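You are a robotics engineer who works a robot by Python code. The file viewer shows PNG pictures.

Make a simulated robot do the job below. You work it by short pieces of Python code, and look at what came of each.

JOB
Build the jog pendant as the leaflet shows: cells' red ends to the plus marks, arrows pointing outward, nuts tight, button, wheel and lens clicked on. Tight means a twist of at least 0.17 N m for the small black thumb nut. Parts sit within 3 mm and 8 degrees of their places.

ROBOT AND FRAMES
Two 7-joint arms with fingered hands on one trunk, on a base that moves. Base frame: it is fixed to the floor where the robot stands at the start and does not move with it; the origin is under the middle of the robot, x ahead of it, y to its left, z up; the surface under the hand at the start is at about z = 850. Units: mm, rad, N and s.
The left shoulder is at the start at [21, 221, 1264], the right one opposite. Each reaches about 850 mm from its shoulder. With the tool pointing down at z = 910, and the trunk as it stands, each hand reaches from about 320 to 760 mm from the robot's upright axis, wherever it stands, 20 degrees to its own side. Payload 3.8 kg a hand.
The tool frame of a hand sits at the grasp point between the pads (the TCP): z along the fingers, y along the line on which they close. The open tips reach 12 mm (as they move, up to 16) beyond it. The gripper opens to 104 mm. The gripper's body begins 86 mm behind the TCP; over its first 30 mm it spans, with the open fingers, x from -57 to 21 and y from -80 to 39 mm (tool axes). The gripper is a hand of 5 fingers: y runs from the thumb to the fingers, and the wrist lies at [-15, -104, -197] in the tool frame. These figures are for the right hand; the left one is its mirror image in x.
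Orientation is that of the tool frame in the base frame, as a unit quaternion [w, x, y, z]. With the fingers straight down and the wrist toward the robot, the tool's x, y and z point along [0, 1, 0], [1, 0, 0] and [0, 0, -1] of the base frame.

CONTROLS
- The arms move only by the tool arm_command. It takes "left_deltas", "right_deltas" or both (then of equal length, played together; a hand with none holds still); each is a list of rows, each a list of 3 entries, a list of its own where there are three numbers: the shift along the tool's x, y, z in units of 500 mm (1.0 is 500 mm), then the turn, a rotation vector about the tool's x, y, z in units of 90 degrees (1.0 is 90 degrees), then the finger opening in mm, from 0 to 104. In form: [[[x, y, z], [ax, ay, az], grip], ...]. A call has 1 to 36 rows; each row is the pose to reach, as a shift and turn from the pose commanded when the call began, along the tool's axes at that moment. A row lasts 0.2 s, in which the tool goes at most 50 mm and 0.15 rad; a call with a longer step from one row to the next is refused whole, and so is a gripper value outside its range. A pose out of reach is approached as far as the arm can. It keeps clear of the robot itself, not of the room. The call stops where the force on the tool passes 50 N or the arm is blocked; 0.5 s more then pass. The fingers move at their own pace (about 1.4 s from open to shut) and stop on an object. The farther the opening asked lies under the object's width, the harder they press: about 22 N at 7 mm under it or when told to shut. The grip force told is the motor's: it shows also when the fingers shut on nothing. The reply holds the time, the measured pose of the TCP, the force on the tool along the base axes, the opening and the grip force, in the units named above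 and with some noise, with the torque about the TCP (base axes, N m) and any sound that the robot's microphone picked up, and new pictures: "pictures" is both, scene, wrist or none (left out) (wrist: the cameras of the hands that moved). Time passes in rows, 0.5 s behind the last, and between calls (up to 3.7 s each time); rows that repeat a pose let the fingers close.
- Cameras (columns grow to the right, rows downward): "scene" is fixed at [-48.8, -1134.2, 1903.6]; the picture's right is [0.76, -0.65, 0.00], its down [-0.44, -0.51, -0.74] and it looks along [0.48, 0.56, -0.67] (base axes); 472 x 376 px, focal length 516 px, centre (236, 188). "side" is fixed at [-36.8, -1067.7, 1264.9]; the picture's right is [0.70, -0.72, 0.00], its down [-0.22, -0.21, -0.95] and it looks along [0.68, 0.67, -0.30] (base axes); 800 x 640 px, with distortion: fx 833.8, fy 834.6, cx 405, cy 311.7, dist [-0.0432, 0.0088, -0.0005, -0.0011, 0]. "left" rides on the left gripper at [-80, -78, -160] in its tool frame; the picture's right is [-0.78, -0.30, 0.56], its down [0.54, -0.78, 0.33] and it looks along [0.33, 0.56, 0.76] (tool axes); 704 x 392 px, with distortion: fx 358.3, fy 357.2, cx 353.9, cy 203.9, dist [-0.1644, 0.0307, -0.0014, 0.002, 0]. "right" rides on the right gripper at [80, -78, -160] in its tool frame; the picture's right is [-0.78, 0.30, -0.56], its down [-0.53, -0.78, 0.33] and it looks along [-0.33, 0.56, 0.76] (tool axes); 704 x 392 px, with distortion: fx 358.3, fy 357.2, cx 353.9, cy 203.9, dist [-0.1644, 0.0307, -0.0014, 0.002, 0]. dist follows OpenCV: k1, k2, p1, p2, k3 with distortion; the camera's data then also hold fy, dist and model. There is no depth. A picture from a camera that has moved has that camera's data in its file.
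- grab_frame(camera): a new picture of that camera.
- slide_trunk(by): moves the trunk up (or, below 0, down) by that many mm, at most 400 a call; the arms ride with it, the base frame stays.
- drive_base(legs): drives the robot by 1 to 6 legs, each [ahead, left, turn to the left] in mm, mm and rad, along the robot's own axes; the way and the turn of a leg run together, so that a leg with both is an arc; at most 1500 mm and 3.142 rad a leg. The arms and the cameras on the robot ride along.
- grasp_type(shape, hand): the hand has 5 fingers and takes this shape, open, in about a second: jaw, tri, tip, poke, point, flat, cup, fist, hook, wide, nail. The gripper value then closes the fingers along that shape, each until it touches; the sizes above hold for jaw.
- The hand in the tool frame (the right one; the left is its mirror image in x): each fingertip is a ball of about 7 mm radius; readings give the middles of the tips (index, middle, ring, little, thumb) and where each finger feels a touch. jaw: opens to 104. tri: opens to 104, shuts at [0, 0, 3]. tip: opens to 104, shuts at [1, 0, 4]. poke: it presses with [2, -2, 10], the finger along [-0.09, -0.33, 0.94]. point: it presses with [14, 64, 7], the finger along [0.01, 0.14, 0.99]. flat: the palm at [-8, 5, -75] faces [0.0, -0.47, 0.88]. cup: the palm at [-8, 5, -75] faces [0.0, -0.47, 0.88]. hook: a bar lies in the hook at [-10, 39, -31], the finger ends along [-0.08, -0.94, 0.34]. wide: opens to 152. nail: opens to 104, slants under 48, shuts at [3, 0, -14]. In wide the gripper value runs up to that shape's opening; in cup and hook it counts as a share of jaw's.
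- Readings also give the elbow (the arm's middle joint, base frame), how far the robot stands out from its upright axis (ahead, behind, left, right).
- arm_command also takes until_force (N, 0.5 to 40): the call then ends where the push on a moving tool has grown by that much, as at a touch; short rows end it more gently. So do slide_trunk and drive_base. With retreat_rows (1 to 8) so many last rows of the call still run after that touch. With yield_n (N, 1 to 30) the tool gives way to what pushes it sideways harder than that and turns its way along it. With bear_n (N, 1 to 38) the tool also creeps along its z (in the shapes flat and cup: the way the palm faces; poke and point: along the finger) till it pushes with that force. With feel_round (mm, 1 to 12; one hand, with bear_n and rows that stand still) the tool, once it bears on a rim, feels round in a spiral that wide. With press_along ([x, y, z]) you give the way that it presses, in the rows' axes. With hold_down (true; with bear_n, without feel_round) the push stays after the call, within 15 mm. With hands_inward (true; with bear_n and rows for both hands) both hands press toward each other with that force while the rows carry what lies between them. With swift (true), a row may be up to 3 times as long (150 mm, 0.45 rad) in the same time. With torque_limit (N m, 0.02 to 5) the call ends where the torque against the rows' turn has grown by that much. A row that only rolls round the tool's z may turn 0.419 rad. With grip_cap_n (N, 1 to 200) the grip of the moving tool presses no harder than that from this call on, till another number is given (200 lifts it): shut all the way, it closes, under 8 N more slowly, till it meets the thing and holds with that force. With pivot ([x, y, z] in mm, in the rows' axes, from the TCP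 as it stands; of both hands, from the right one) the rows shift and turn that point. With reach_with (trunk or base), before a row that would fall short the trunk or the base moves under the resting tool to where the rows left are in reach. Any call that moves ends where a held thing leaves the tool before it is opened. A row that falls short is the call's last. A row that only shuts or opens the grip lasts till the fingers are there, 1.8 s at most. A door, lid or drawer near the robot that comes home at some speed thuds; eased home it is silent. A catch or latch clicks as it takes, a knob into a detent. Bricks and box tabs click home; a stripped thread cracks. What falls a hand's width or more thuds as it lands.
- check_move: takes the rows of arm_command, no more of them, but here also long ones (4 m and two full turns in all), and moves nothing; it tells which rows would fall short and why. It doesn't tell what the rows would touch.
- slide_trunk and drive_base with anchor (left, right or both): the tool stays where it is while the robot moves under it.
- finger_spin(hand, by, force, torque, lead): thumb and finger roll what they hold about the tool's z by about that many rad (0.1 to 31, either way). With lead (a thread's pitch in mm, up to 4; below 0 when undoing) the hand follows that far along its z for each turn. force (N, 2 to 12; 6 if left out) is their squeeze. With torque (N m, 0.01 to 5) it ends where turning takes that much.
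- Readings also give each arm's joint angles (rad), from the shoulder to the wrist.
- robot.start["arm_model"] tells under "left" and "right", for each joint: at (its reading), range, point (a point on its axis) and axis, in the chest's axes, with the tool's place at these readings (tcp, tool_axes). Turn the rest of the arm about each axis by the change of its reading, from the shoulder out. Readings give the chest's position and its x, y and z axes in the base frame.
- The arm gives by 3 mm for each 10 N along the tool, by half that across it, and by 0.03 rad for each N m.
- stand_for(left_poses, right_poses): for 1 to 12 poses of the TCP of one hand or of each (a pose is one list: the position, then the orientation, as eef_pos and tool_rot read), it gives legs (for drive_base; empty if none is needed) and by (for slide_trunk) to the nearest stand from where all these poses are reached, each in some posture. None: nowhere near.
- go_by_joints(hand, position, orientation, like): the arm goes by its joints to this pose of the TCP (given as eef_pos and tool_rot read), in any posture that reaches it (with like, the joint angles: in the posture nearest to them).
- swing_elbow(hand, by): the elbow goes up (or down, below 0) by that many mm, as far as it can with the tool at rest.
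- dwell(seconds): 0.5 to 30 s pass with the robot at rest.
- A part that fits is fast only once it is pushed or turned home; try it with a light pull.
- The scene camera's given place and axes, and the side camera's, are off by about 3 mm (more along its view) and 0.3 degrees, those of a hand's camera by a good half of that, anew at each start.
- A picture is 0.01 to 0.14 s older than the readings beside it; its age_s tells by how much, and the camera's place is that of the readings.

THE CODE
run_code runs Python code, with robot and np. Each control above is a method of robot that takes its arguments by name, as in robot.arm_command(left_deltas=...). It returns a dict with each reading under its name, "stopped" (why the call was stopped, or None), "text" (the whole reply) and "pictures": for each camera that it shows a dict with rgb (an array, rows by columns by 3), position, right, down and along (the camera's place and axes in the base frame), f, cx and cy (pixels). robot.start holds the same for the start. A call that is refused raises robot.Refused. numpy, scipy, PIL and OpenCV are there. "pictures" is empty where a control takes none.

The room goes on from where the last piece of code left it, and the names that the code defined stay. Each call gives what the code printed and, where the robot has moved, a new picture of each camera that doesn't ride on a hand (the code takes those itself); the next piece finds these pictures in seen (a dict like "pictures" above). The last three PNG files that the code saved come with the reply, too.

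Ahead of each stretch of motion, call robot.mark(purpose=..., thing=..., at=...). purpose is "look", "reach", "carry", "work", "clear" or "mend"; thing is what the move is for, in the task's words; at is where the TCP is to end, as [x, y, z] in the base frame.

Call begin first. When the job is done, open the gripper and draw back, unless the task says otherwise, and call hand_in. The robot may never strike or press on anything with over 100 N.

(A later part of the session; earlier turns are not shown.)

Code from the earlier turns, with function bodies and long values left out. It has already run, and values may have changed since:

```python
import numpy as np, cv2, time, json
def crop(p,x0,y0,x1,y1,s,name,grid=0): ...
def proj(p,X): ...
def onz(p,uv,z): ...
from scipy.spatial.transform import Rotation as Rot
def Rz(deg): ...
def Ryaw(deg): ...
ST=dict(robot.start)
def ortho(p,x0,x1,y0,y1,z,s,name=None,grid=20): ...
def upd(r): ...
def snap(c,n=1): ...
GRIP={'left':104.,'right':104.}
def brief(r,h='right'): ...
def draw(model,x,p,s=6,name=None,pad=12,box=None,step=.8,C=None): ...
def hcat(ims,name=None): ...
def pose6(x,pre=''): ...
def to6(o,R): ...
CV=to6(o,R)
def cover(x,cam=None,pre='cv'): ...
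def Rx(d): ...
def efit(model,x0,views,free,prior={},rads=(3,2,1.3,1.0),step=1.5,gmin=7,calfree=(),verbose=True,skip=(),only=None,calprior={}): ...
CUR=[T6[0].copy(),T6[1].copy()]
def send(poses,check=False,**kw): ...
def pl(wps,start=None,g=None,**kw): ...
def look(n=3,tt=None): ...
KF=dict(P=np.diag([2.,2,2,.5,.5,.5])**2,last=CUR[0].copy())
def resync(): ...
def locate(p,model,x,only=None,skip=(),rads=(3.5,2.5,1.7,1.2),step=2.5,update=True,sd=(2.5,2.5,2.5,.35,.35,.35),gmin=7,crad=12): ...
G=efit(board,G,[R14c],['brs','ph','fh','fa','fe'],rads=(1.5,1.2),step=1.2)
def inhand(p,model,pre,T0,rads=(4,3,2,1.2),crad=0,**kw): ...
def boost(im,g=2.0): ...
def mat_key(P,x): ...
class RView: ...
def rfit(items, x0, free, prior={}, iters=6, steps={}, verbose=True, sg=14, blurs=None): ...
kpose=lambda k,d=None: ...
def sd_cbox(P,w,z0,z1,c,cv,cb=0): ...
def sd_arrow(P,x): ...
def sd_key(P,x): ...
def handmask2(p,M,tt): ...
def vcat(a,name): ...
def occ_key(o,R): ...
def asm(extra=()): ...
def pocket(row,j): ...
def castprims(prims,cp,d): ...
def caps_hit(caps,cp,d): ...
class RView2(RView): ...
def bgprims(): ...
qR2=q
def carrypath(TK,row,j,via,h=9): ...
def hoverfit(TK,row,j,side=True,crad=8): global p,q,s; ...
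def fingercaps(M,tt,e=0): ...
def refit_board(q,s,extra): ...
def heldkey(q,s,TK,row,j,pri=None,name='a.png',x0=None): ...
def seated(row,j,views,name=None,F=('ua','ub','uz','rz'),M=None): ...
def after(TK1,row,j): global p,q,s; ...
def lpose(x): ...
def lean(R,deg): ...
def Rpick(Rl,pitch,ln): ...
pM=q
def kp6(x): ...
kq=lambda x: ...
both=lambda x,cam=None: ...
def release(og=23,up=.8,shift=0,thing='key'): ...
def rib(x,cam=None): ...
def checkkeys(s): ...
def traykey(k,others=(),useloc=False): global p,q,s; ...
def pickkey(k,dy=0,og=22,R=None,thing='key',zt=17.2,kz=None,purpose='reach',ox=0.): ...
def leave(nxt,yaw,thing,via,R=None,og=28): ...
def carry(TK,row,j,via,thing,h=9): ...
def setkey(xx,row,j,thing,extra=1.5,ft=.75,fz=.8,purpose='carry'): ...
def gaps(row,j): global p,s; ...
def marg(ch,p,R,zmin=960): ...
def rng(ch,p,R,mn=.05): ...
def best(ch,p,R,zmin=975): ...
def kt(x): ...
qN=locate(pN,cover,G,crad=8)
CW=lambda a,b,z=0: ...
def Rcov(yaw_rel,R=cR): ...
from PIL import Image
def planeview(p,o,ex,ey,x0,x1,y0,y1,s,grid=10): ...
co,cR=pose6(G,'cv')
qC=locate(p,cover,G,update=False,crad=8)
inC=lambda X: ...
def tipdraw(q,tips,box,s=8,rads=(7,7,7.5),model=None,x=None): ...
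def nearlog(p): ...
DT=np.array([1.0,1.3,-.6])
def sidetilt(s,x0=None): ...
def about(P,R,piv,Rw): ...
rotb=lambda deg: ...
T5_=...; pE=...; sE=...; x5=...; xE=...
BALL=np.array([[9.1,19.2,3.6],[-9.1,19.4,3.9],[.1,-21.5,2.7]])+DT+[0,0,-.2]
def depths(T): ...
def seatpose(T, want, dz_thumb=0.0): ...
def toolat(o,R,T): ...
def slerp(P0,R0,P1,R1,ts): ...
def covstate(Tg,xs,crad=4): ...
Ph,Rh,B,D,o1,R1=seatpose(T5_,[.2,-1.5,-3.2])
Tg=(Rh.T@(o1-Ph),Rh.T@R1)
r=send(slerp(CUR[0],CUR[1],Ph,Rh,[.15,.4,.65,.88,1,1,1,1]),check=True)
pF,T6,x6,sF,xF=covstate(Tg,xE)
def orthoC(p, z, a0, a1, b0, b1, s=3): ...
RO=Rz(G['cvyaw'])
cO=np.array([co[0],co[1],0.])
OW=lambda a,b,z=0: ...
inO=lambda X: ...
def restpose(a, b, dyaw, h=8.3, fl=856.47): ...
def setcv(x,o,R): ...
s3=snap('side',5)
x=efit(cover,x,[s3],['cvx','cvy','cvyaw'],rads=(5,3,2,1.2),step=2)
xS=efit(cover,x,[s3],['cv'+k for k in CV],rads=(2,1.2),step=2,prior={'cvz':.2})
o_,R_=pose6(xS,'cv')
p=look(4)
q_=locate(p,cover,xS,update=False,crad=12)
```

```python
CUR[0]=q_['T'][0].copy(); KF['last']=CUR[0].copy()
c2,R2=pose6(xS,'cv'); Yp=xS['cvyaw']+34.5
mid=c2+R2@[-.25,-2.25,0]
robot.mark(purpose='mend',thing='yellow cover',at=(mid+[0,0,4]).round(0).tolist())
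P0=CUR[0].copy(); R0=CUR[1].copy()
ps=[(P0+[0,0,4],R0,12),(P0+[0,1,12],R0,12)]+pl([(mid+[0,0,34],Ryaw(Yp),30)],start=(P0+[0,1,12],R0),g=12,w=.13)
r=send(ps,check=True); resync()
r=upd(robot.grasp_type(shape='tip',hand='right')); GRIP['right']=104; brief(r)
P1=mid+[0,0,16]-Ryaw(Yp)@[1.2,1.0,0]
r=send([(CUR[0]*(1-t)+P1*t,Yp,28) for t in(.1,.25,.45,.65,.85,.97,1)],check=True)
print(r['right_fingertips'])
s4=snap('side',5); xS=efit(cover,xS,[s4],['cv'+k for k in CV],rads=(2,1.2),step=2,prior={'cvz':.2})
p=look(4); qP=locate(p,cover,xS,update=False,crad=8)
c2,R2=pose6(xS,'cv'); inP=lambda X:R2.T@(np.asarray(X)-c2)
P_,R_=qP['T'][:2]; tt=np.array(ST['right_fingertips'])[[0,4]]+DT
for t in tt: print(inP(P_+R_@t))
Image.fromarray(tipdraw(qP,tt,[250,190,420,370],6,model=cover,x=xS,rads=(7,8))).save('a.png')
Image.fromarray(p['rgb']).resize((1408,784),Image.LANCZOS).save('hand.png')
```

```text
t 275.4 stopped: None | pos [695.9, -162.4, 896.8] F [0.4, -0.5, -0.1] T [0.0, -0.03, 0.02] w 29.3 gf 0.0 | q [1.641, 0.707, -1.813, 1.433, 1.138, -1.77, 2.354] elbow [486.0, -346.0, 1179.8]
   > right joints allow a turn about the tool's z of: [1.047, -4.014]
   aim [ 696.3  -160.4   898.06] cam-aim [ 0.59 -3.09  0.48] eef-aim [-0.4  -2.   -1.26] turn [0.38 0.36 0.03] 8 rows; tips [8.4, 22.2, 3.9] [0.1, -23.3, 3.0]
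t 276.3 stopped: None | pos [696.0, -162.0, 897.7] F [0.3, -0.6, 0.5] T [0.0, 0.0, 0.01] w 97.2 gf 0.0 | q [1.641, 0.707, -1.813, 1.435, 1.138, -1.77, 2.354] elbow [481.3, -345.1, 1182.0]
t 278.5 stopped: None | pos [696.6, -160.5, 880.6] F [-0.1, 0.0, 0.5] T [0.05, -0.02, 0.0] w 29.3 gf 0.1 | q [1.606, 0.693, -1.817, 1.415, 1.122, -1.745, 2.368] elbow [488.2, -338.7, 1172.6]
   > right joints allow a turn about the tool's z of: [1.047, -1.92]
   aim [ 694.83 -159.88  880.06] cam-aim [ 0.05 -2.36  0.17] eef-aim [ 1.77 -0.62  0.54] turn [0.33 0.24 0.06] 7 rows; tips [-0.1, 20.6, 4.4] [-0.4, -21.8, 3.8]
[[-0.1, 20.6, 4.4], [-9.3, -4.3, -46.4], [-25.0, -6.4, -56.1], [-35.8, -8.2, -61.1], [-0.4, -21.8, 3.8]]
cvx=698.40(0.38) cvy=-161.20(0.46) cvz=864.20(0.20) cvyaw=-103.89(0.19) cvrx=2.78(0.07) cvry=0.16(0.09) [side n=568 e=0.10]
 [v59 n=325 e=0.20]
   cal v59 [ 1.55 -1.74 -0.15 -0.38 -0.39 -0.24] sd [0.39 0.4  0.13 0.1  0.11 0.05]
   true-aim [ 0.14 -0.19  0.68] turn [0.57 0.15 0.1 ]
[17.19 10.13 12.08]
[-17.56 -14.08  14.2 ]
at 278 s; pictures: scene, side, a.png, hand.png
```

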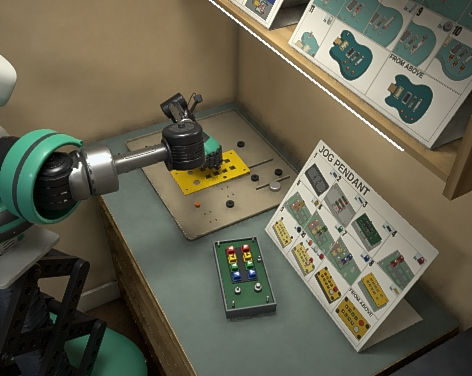

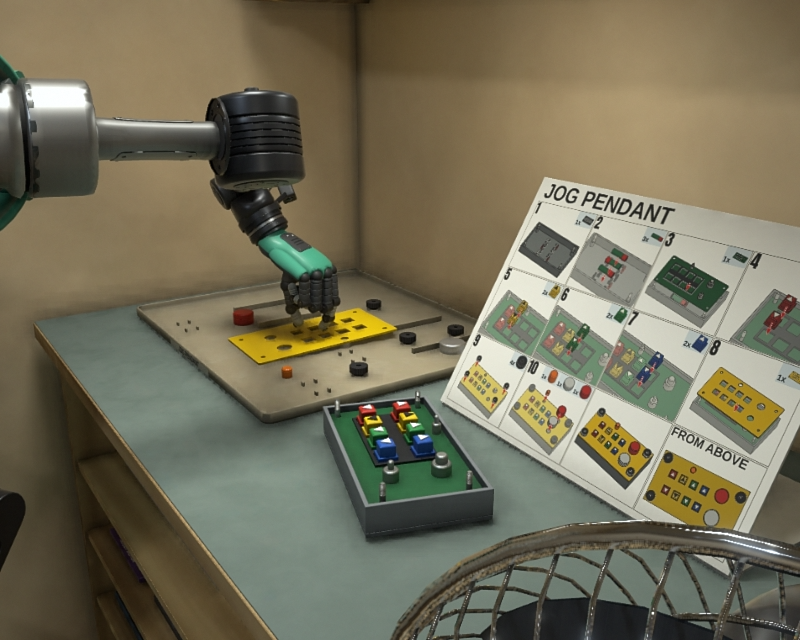

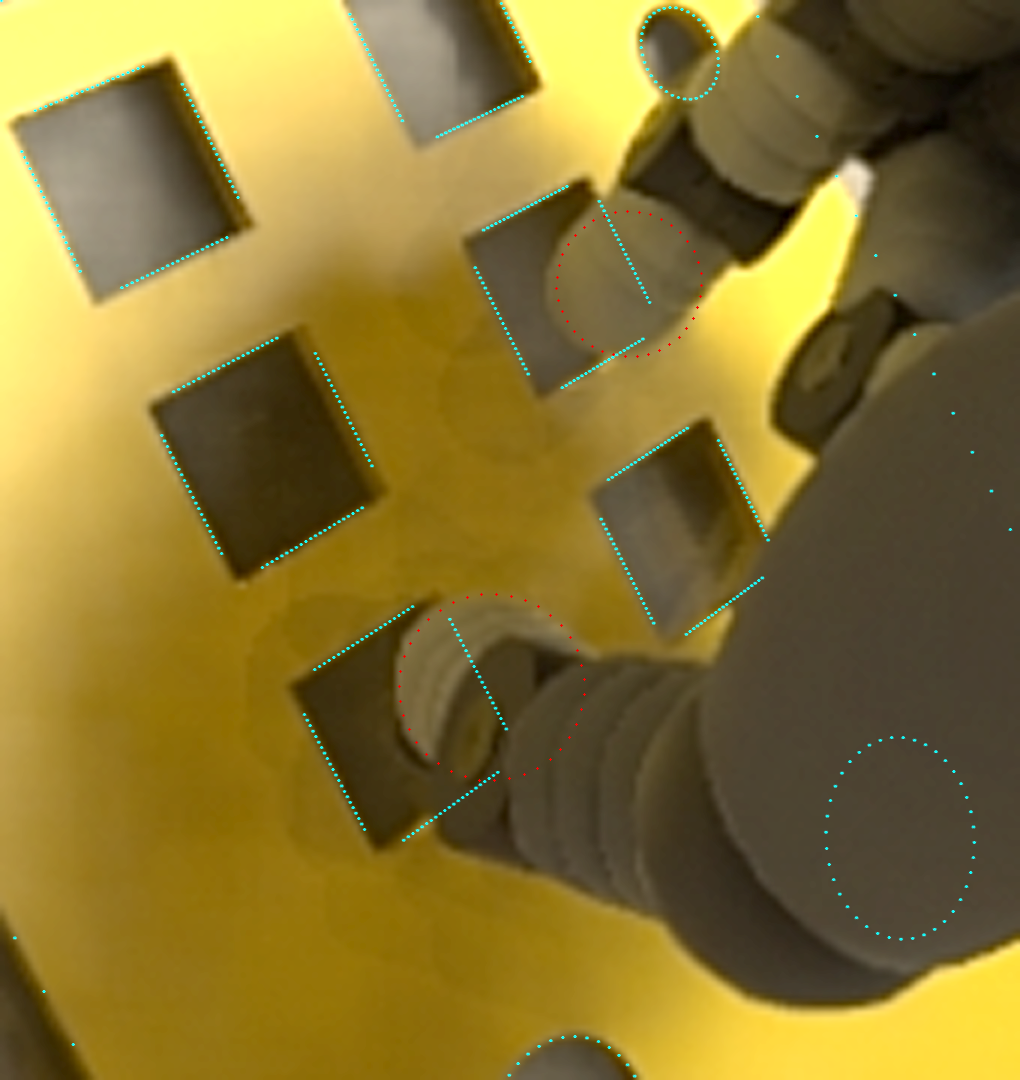

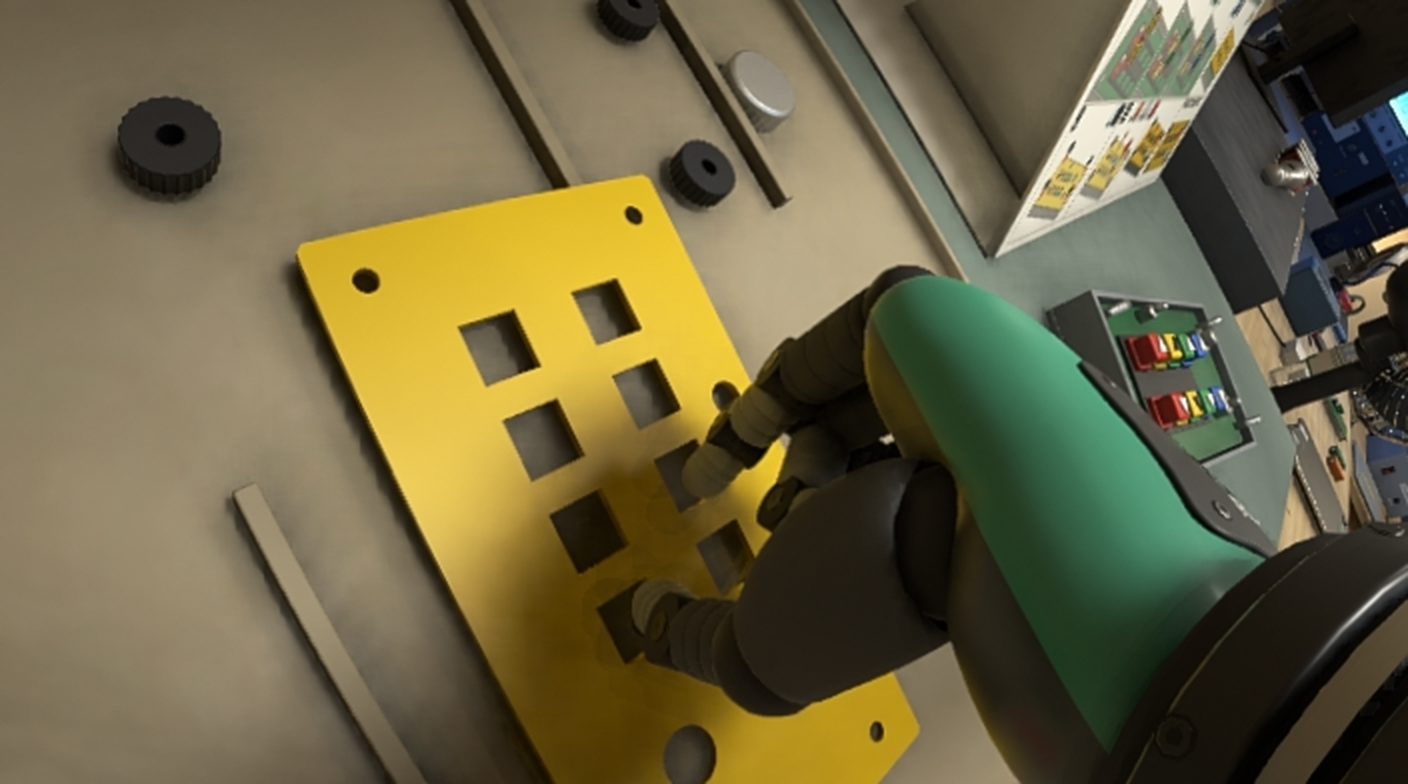

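```python
CUR[0]=qP['T'][0].copy(); KF['last']=CUR[0].copy()
Rt=Ryaw(Yp)@Rx(-3.5); print('index side up?',(Rt@[0,1,0])[2])
thw=CUR[0]+CUR[1]@(np.array([0,-21.8,2.7])+DT)
tgt=thw+[0,0,-14.1]+R2@[0,.2,0]; P2=tgt-Rt@(np.array([0,-21.8,2.7])+DT)
Pm=P2+[0,0,9]
r=send([(Pm+[0,0,1],Ryaw(Yp)@Rx(-2.5),28),(P2+[0,0,4.5],Rt,28),(P2+[0,0,1.2],Rt,28),(P2,Rt,28)],check=True)
print(r['right_fingertips'],r.get('right_touch'))
if r['right_force'][2]<5:
    r=send([(P2,Rt,0)]*4,grip_cap_n=4)
    print(r['right_fingertips'],r.get('right_touch'))
pG_=look(4); T7,x7=inhand(pG_,cover,'cv',(CUR[1].T@(c2-CUR[0]),CUR[1].T@R2))
tt=np.array(ST['right_fingertips'])[[0,4]]; tt[:,2]=[3.8,2.7]; tt=tt+DT+[0,0,-.2]
for t in tt: print(T7[1].T@(t-T7[0]))
Image.fromarray(tipdraw(pG_,tt,[250,190,420,370],6,model=cover,x=x7,rads=(7,8))).save('a.png')
s5=snap('side',4); x5s=sidetilt(s5,xS); _=crop(s5,215,280,425,375,6,'b.png')
```

```text
index side up? 0.061048539534856866
t 279.4 stopped: None | pos [696.0, -160.7, 869.5] F [-0.8, -0.4, 1.3] T [0.04, 0.01, -0.01] w 27.3 gf 0.0 | q [1.599, 0.642, -1.866, 1.377, 1.105, -1.749, 2.395] elbow [486.0, -325.7, 1169.3]
   > right_touch: [[2.9, 15.5, 5.8], -, -, -, [5.4, -22.1, 9.0]]
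   > right joints allow a turn about the tool's z of: [1.396, -1.92]
   aim [ 695.1  -159.96  867.89] cam-aim [-0.25 -2.14  1.64] eef-aim [ 0.9  -0.74  1.61] turn [0.25 0.46 0.09] 4 rows; tips [0.3, 21.7, 3.9] [-0.4, -21.8, 3.8]
[[0.3, 21.7, 3.9], [-9.3, -4.3, -46.4], [-25.0, -6.4, -56.1], [-36.7, -8.2, -62.5], [-0.4, -21.8, 3.8]] [[2.9, 15.5, 5.8], None, None, None, [5.4, -22.1, 9.0]]
t 280.4 stopped: None | pos [695.6, -161.0, 869.3] F [0.2, 0.2, 2.1] T [-0.01, -0.03, -0.02] w 24.4 gf 3.2 | q [1.597, 0.644, -1.866, 1.381, 1.105, -1.747, 2.396] elbow [486.0, -325.7, 1169.3]
   > right_mean force: [-0.73, -0.44, 1.46]
   > right_touch: [[1.4, 15.1, 6.4], -, -, -, [0.6, -16.1, 5.5]]
   > right joints allow a turn about the tool's z of: [1.396, -1.92]
   aim [ 695.1  -159.96  867.89] cam-aim [-0.74 -1.71 -0.34] eef-aim [ 0.5  -1.04  1.41] turn [0.28 0.42 0.14] 4 rows; tips [-0.2, 19.3, 4.3] [-0.4, -18.7, 3.3]
[[-0.2, 19.3, 4.3], [-9.4, -4.4, -52.8], [-25.7, -6.1, -60.1], [-36.3, -6.6, -65.9], [-0.4, -18.7, 3.3]] [[1.4, 15.1, 6.4], None, None, None, [0.6, -16.1, 5.5]]
cvx=699.10(0.04) cvy=-161.38(0.09) cvz=863.48(0.14) cvyaw=-103.98(0.06) cvrx=3.20(0.10) cvry=-0.39(0.08) [cur n=357 e=0.22]
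   in tool [3.25 2.46 4.57] moved [0.59 0.38 0.74] turned (part axes) [ 0.42 -0.56 -0.06]
[16.24  8.33  2.1 ]
[-14.95 -13.41   2.31]
   side: [ 698.41 -161.23  864.21 -103.94    2.79    0.13] corners z [np.float64(859.0), np.float64(869.7), np.float64(858.7), np.float64(869.4)]
at 280 s; pictures: scene, side, a.png, b.png
```

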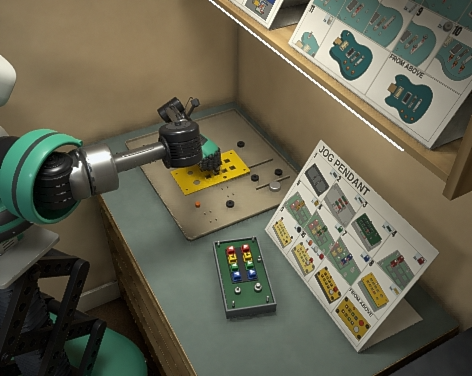

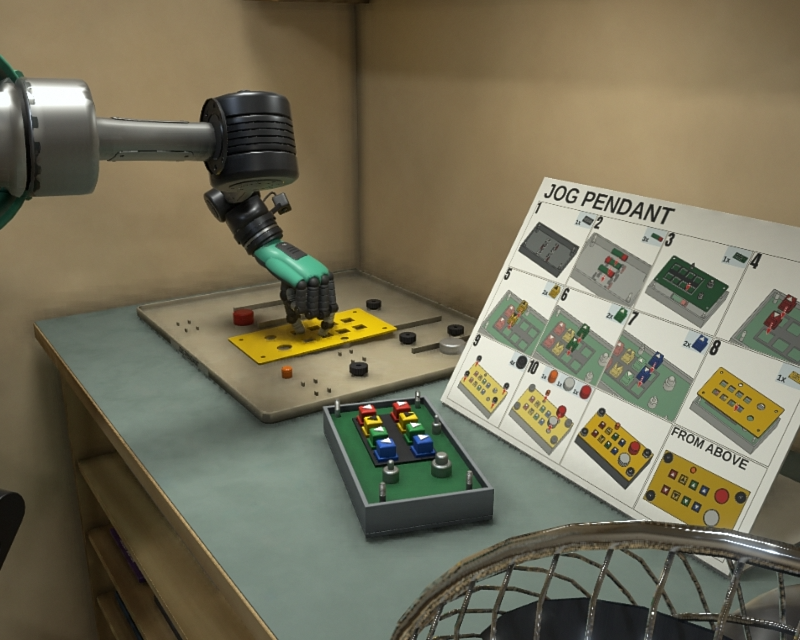

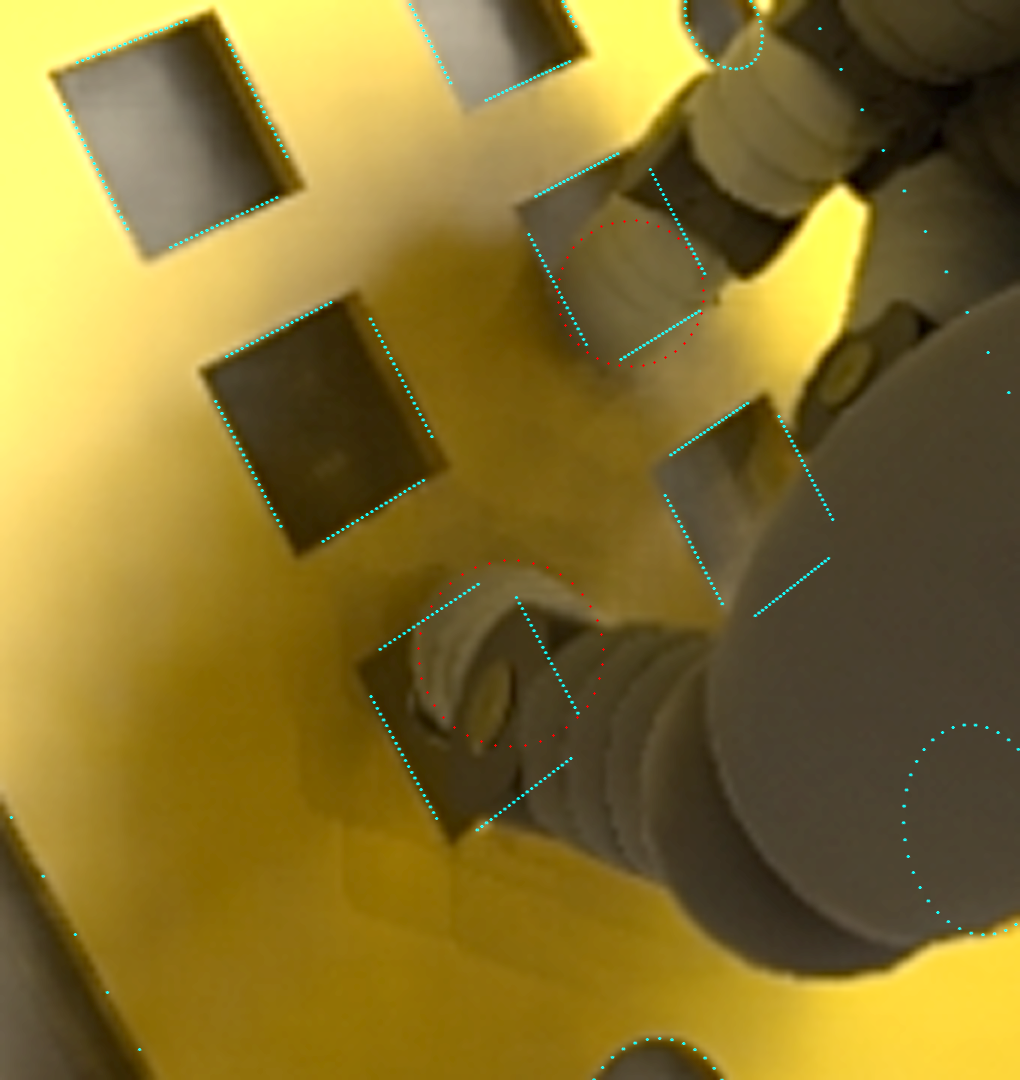

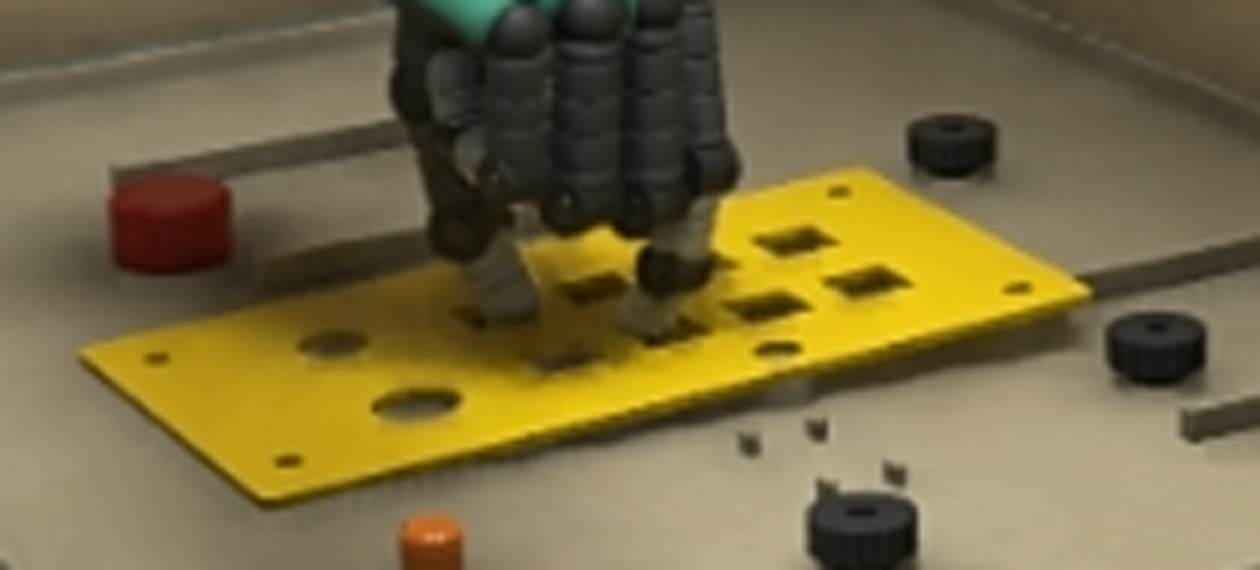

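```python
cNow,RNow=pose6(x5s,'cv'); aN=inO(cNow); dy=G['cvyaw']-x5s['cvyaw']+.25; print(aN,dy)
robot.mark(purpose='mend',thing='yellow cover',at=(OW(35,55.5,867)).round(0).tolist())
P0=CUR[0].copy(); R0=CUR[1].copy(); ps=[]
for t in(.04,.13,.27,.43,.6,.76,.89,.97,1):
    Rr=Rz(dy*t); c=cNow+(OW(35,55.5,cNow[2])-cNow)*t
    ps.append((c+Rr@(P0-cNow)+[0,0,-.9*min(1,t*4)],Rr@R0,0))
r=send(ps+[ps[-1]]*2,check=True)
print(r['right_fingertips'])
o_,R_=restpose(35,55.5,0,h=9); xg=setcv(G,o_,R_)
s6=snap('side',5); xg=efit(cover,xg,[s6],['cvx','cvy','cvyaw'],rads=(5,3,2,1.2),step=2); x6s=sidetilt(s6,xg); print(inO(pose6(x6s,'cv')[0]))
o_,R_=pose6(x6s,'cv')
pH_=look(4); T8,x8=inhand(pH_,cover,'cv',(CUR[1].T@(o_-CUR[0]),CUR[1].T@R_),crad=6)
def tipdepth(T):
    tt=np.array(ST['right_fingertips'])[[0,4]]; tt[:,2]=[3.8,2.7]; tt=tt+DT+[0,0,-.2]; print('   balls in cover',[(T[1].T@(t-T[0])).round(2).tolist() for t in tt]); return tt
tt=tipdepth(T8)
Image.fromarray(tipdraw(pH_,tt,[150,60,480,390],3,model=cover,x=x8,rads=(7,8))).save('a.png'); _=crop(s6,240,270,450,365,6,'b.png')
```

```text
[ 15.88   0.16 864.21] 2.418993664861688
t 282.7 stopped: None | pos [743.8, -189.8, 869.1] F [-3.3, 2.6, 3.4] T [0.01, 0.02, -0.02] w 24.8 gf 3.9 | q [1.588, 0.648, -1.862, 1.213, 1.058, -1.644, 2.213] elbow [485.7, -328.5, 1167.0]
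   > right_mean force: [-2.92, 1.74, 4.36]
   > right_touch: [[2.7, 13.7, 5.5], -, -, -, [0.4, -15.9, 4.9]]
   > right joints allow a turn about the tool's z of: [0.698, -1.745]
   aim [ 745.33 -190.11  866.99] cam-aim [-1.99 -2.27  1.44] eef-aim [-1.53  0.31  2.11] turn [0.27 0.44 0.17] 11 rows; tips [0.2, 17.9, 3.2] [-0.3, -19.8, 3.0]
[[0.2, 17.9, 3.2], [-9.9, -4.1, -54.9], [-24.6, -6.0, -61.5], [-36.2, -7.3, -68.5], [-0.3, -19.8, 3.0]]
cvx=744.11(0.23) cvy=-192.03(0.24) cvyaw=-104.53(0.22) [side n=454 e=0.46]
   side: [ 744.27 -192.17  866.69 -102.58    1.89   -2.35] corners z [np.float64(860.6), np.float64(867.9), np.float64(865.5), np.float64(872.8)]
[ 36.81  51.36 866.69]
cvx=748.73(0.04) cvy=-189.59(0.09) cvz=863.24(0.15) cvyaw=-102.83(0.06) cvrx=2.50(0.11) cvry=-2.52(0.09) [cur n=352 e=0.20]
   in tool [3.34 0.62 3.8 ] moved [ 5.12 -0.84  3.41] turned (part axes) [ 0.61 -0.18 -0.24]
   balls in cover [[16.32, 9.14, 0.82], [-13.98, -13.3, 1.93]]
at 283 s; pictures: scene, side, a.png, b.png
```

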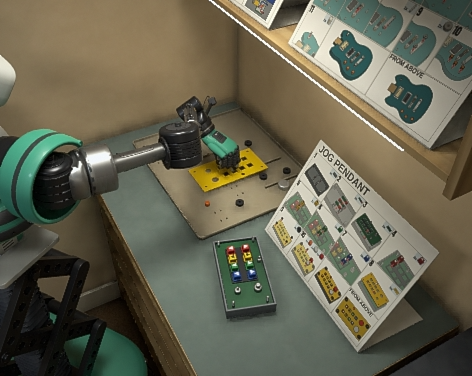

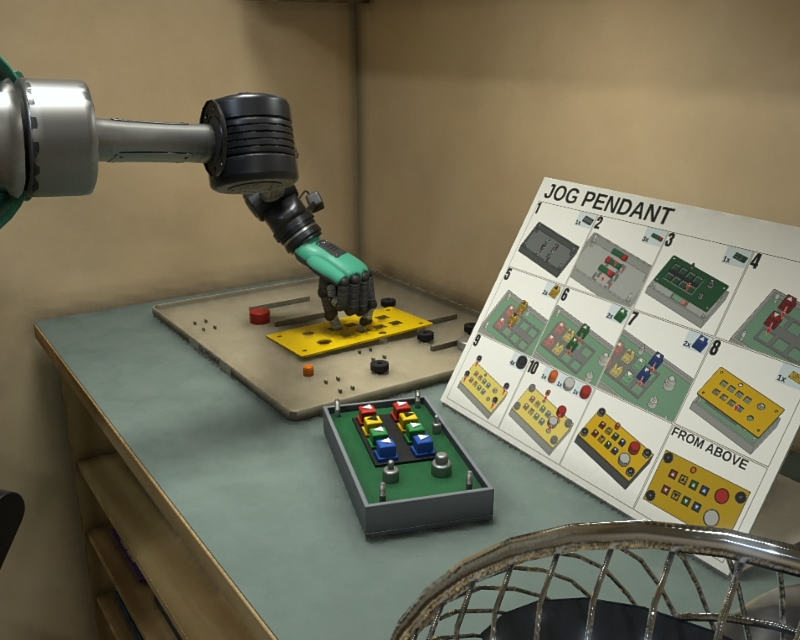

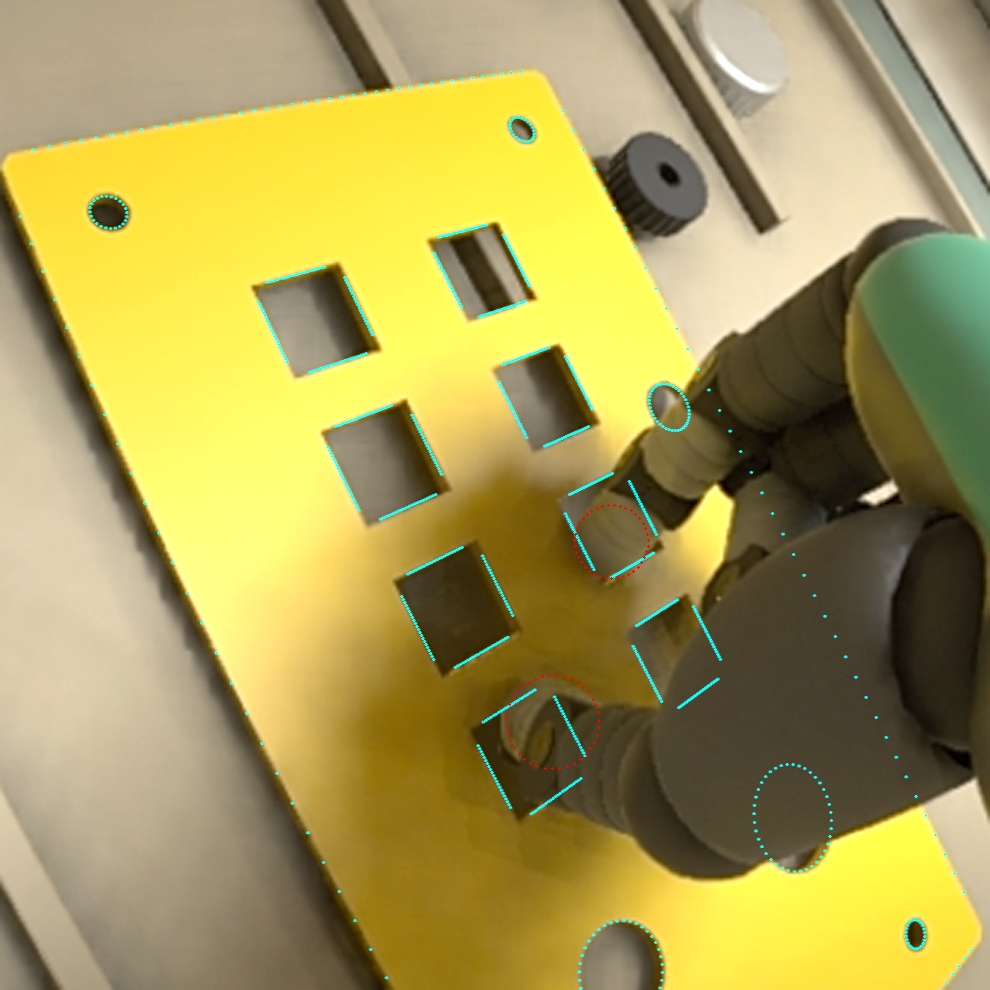

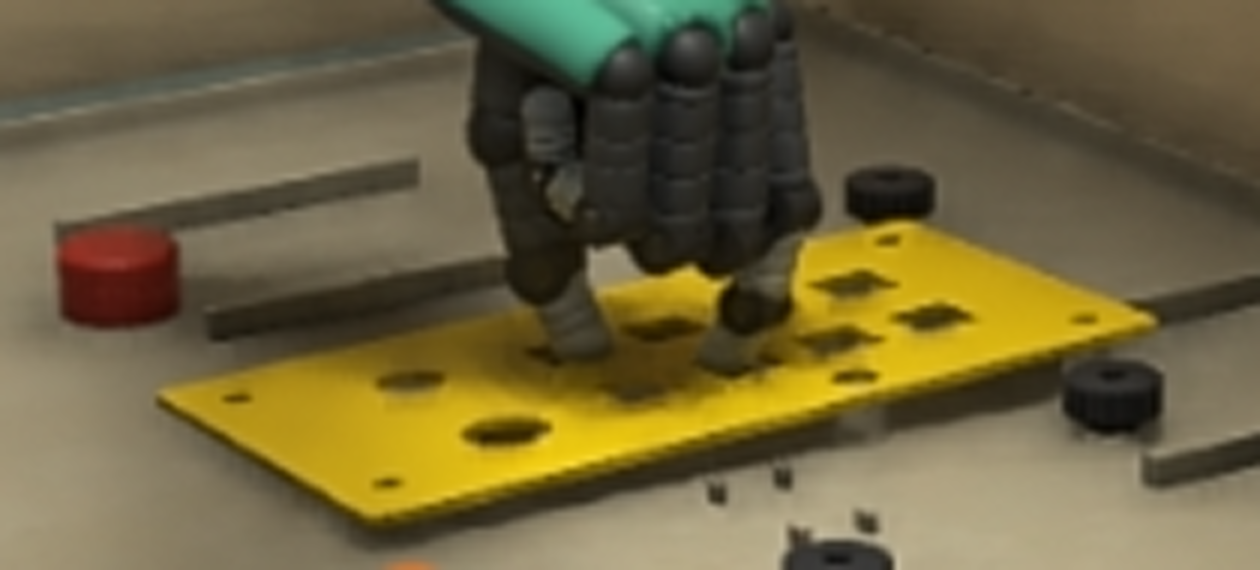

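```python
def orthoW(p,z,x0,x1,y0,y1,s):
    im=ortho(p,x0,x1,y0,y1,z,s,grid=40); return boost(im,1.2)
_=hcat([orthoW(s5,860,460,1000,-480,260,1.05),orthoW(s6,860,460,1000,-480,260,1.05)],'a.png')
d=np.abs(s5['rgb'].astype(float)-s6['rgb'].astype(float)).sum(2); Image.fromarray(np.clip(d*3,0,255).astype(np.uint8)).resize((1200,960)).save('b.png')
def blob(s,uv0,fn,w=14):
    x0,y0=int(uv0[0]-w),int(uv0[1]-w); im=s['rgb'][y0:y0+2*w,x0:x0+2*w].astype(float); m=fn(im); yy,xx=np.nonzero(m); return np.array([xx.mean()+x0,yy.mean()+y0])
red=lambda i:(i[...,0]>1.9*i[...,1])&(i[...,0]>40); org=lambda i:(i[...,0]>2.6*i[...,2])&(i[...,0]>1.45*i[...,1])&(i[...,0]>60); blk=lambda i:i.sum(2)<105
prs=[]
for nm,a,b,fn,z in[('button',(243,317),(259,316),red,865),('lens',(286,372),(308,370),org,862),('nut1',(358,369),(379,367),blk,863),('nut2',(407,338),(425,336),blk,863)]:
    A=onz(s4,blob(s4,a,fn),z); B=onz(s6,blob(s6,b,fn),z); prs.append((A,B)); print(nm,A.round(1),(B-A).round(1),'old frame',(RO.T@(B-A)).round(1))
sc=snap('scene',3); _=crop(sc,110,90,330,260,5,'c.png')
```

```text
button [669.5 -27.9 865. ] [ 21.9 -12.8   0. ] old frame [ 8.  24.1  0. ]
lens [ 579.5 -251.3  862. ] [ 23.8 -14.7   0. ] old frame [ 9.5 26.3  0. ]
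nut1 [ 644.9 -318.6  863. ] [ 24.5 -14.3   0. ] old frame [ 9.1 26.9  0. ]
nut2 [ 778.6 -279.2  863. ] [ 24.5 -10.4   0. ] old frame [ 5.2 26.1  0. ]
at 283 s; pictures: a.png, b.png, c.png
```

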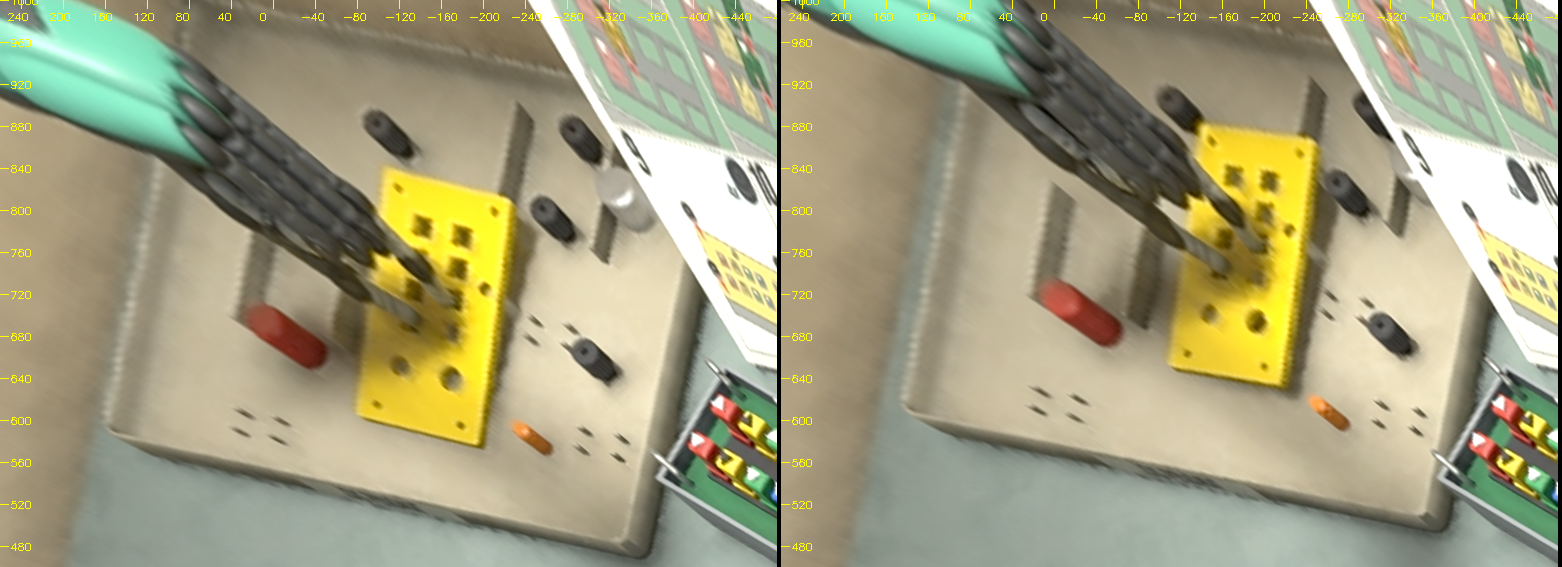

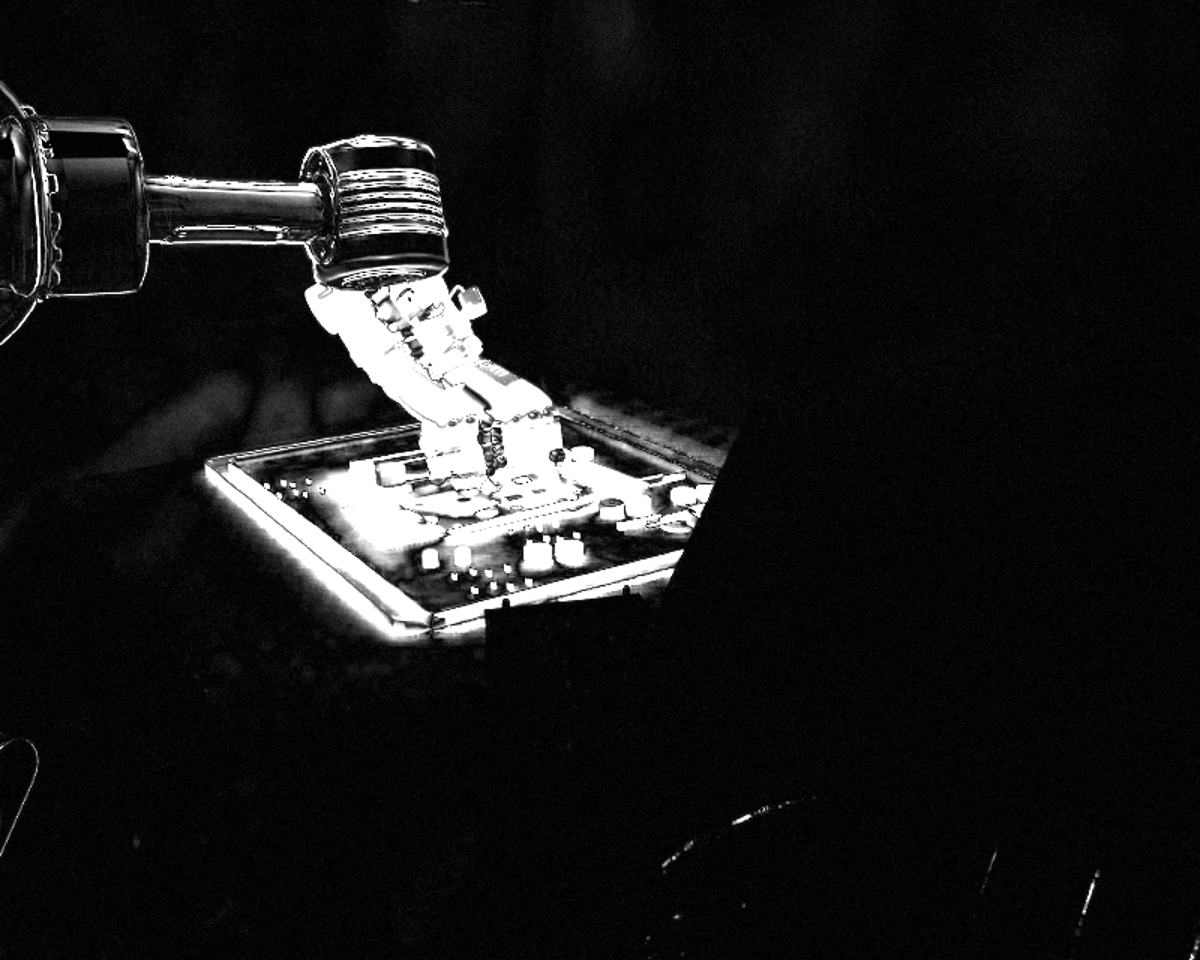

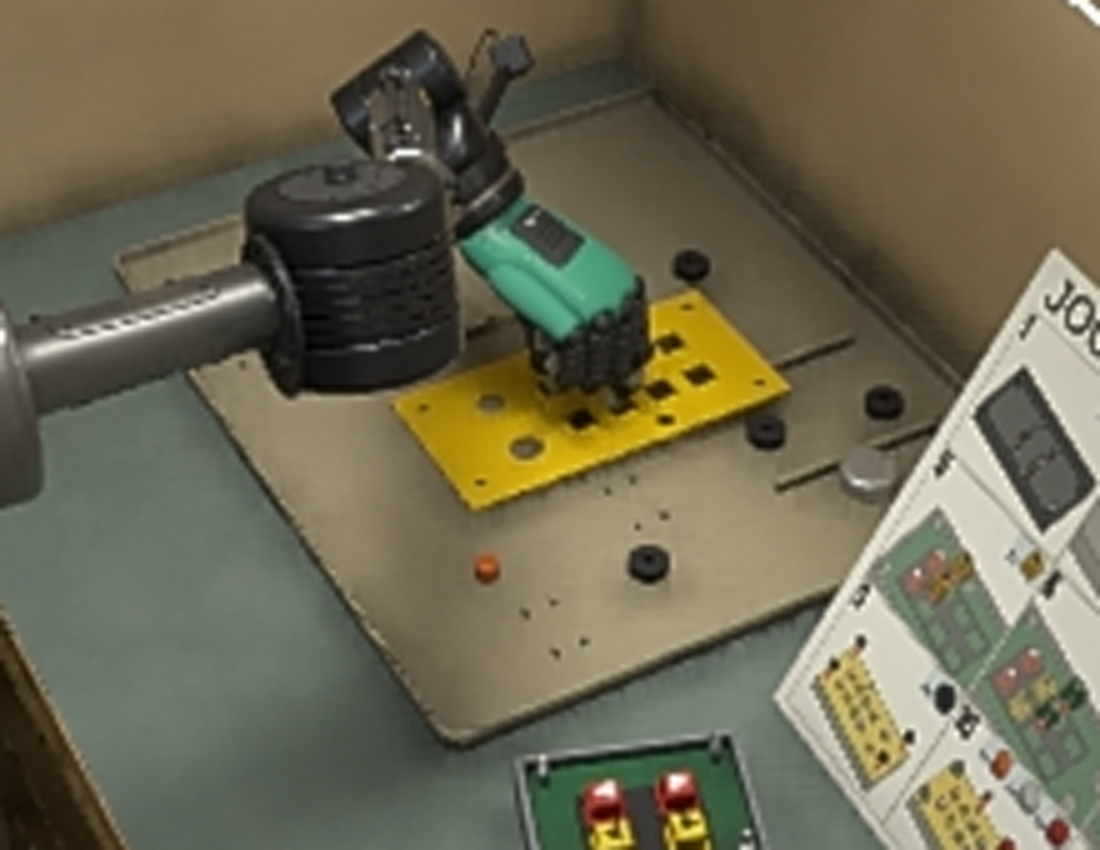

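```python
def orthoP(p,o,yaw,z,a0,a1,b0,b1,s=3):
    Ry_=Rz(yaw); aa=a0+(np.arange(int((a1-a0)*s))+.5)/s; bb=b1-(np.arange(int((b1-b0)*s))+.5)/s
    X=np.array([o[0],o[1],z])+aa[None,:,None]*Ry_[:,0]+bb[:,None,None]*Ry_[:,1]
    uv=proj(p,X).astype(np.float32); im=boost(cv2.remap(p['rgb'],uv[...,0],uv[...,1],cv2.INTER_CUBIC),1.1).copy()
    for a in range(int(np.ceil(a0/10)*10),int(a1)+1,10):
        if a%20==0: cv2.putText(im,str(a),(int((a-a0)*s)-10,12),0,.35,(255,0,0),1)
        for b in range(int(np.ceil(b0/10)*10),int(b1)+1,10): cv2.circle(im,(int((a-a0)*s),int((b1-b)*s)),1,(255,0,0),-1)
    for b in range(int(np.ceil(b0/20)*20),int(b1)+1,20): cv2.putText(im,str(b),(2,int((b1-b)*s)+4),0,.35,(255,0,0),1)
    return im
o8,R8_=pose6(x8,'cv'); print(o8,x8['cvyaw'])
# camera height from the plate: its -a,-b corner is on the tray
print('low corner top',(o8+R8_@[-60,-110,0])[2])
dz=(o8+R8_@[-60,-110,0])[2]-859.2
_=hcat([orthoP(pH_,o8,x8['cvyaw'],865+dz,-30,140,-20,200,4.5),orthoP(pH_,o8,x8['cvyaw'],869+dz,-30,140,-20,200,4.5)],'a.png')
```

```text
[ 748.73 -189.59  863.24] -102.83144855603523
low corner top 855.798308846438
at 283 s; pictures: a.png
```

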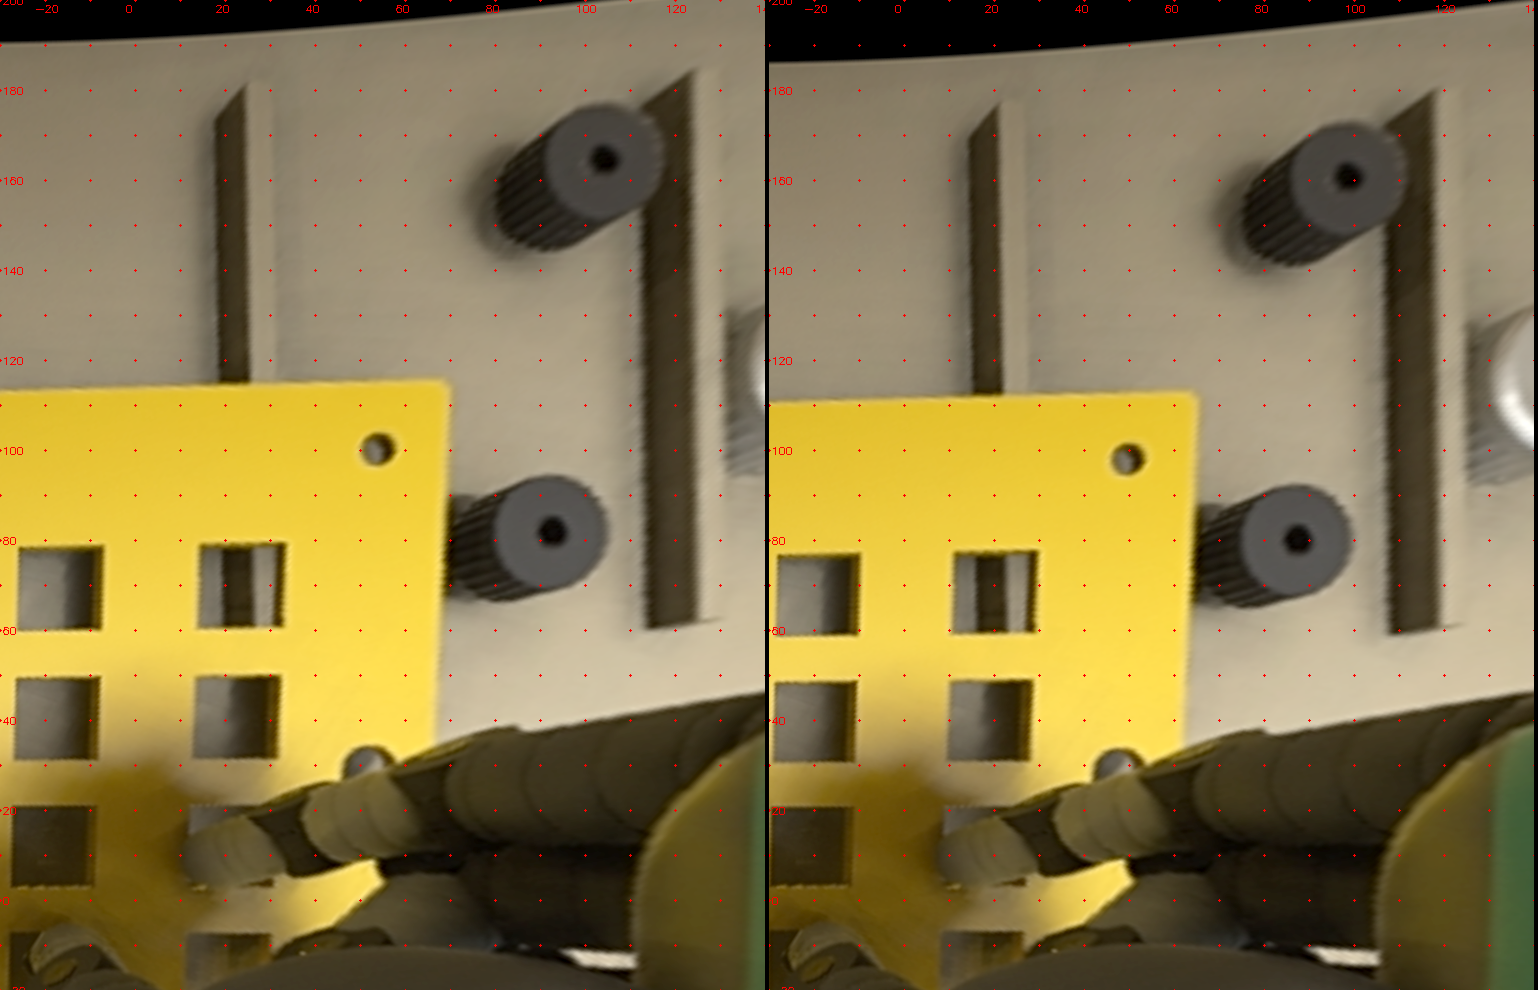

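```python
P0=CUR[0].copy(); R0=CUR[1].copy(); Rp_=Rz(x8['cvyaw']); d=Rp_@[5.5,29.5,0]
robot.mark(purpose='mend',thing='yellow cover',at=(P0+d).round(0).tolist())
ps=[(P0+d*t+[0,0,-.6*t],R0,0) for t in(.08,.27,.5,.73,.92,1)]
Pe=P0+d-Rp_@[.8,1.8,0]+[0,0,-.8]
r=send(ps+[(Pe,R0,0)]*3,check=True)
print(r['right_fingertips'])
pI=look(4); T9_,x9=inhand(pI,cover,'cv',T8,crad=6); tt=tipdepth(T9_)
s7=snap('side',5); xg=efit(cover,setcv(G,pose6(x6s,'cv')[0]+d*.93,pose6(x9,'cv')[1]),[s7],['cvx','cvy','cvyaw'],rads=(5,3,2,1.2),step=2); x7s=sidetilt(s7,xg)
for nm,b,fn,z in[('button',(259,316),red,865),('lens',(308,370),org,862),('nut1',(379,367),blk,863)]:
    print(nm,(RO.T@(onz(s7,blob(s7,b,fn),z)-onz(s6,blob(s6,b,fn),z))).round(1))
o9,_R=pose6(x9,'cv')
_=hcat([orthoP(pI,o9,x9['cvyaw'],o9[2]+1,-70,140,-40,170,4),tipdraw(pI,tt,[270,200,400,360],5,model=cover,x=x9,rads=(7,8))],'a.png'); _=crop(s7,260,270,470,365,6,'b.png')
```

```text
t 284.7 stopped: None | pos [767.9, -199.1, 869.4] F [-7.0, 1.9, 5.6] T [0.1, 0.08, 0.03] w 22.4 gf 4.0 | q [1.573, 0.613, -1.85, 1.079, 1.054, -1.595, 2.122] elbow [481.4, -321.2, 1162.0]
   > right_mean force: [-6.92, 3.07, 6.46]
   > right_touch: [[3.6, 12.6, 5.4], -, -, -, [-0.9, -19.0, 6.1]]
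   > right joints allow a turn about the tool's z of: [0.524, -1.745]
   aim [ 771.3  -200.84  866.19] cam-aim [-2.32 -0.37  3.5 ] eef-aim [-3.4   1.74  3.21] turn [0.5  0.57 0.37] 9 rows; tips [-0.1, 18.2, 3.8] [-3.0, -21.7, 3.8]
[[-0.1, 18.2, 3.8], [-9.9, -4.1, -54.9], [-24.6, -6.0, -61.5], [-36.2, -7.3, -68.5], [-3.0, -21.7, 3.8]]
cvx=770.94(0.04) cvy=-199.39(0.08) cvz=862.32(0.14) cvyaw=-102.59(0.05) cvrx=1.67(0.10) cvry=-4.52(0.10) [cur n=335 e=0.20]
   in tool [ 0.24 -1.72  3.77] moved [-3.1  -2.33 -0.03] turned (part axes) [-0.82 -1.98  0.32]
   balls in cover [[16.91, 12.84, 0.36], [-13.86, -12.68, 2.2]]
cvx=764.81(0.21) cvy=-201.22(0.20) cvyaw=-103.93(0.20) [side n=536 e=0.30]
   side: [ 764.71 -201.12  866.81 -101.9     1.02   -3.9 ] corners z [np.float64(860.8), np.float64(864.7), np.float64(868.9), np.float64(872.9)]
button [ 1.3 14.2  0. ]
lens [ 4.  17.6  0. ]
nut1 [-1.2 17.9  0. ]
at 285 s; pictures: scene, side, a.png, b.png
```

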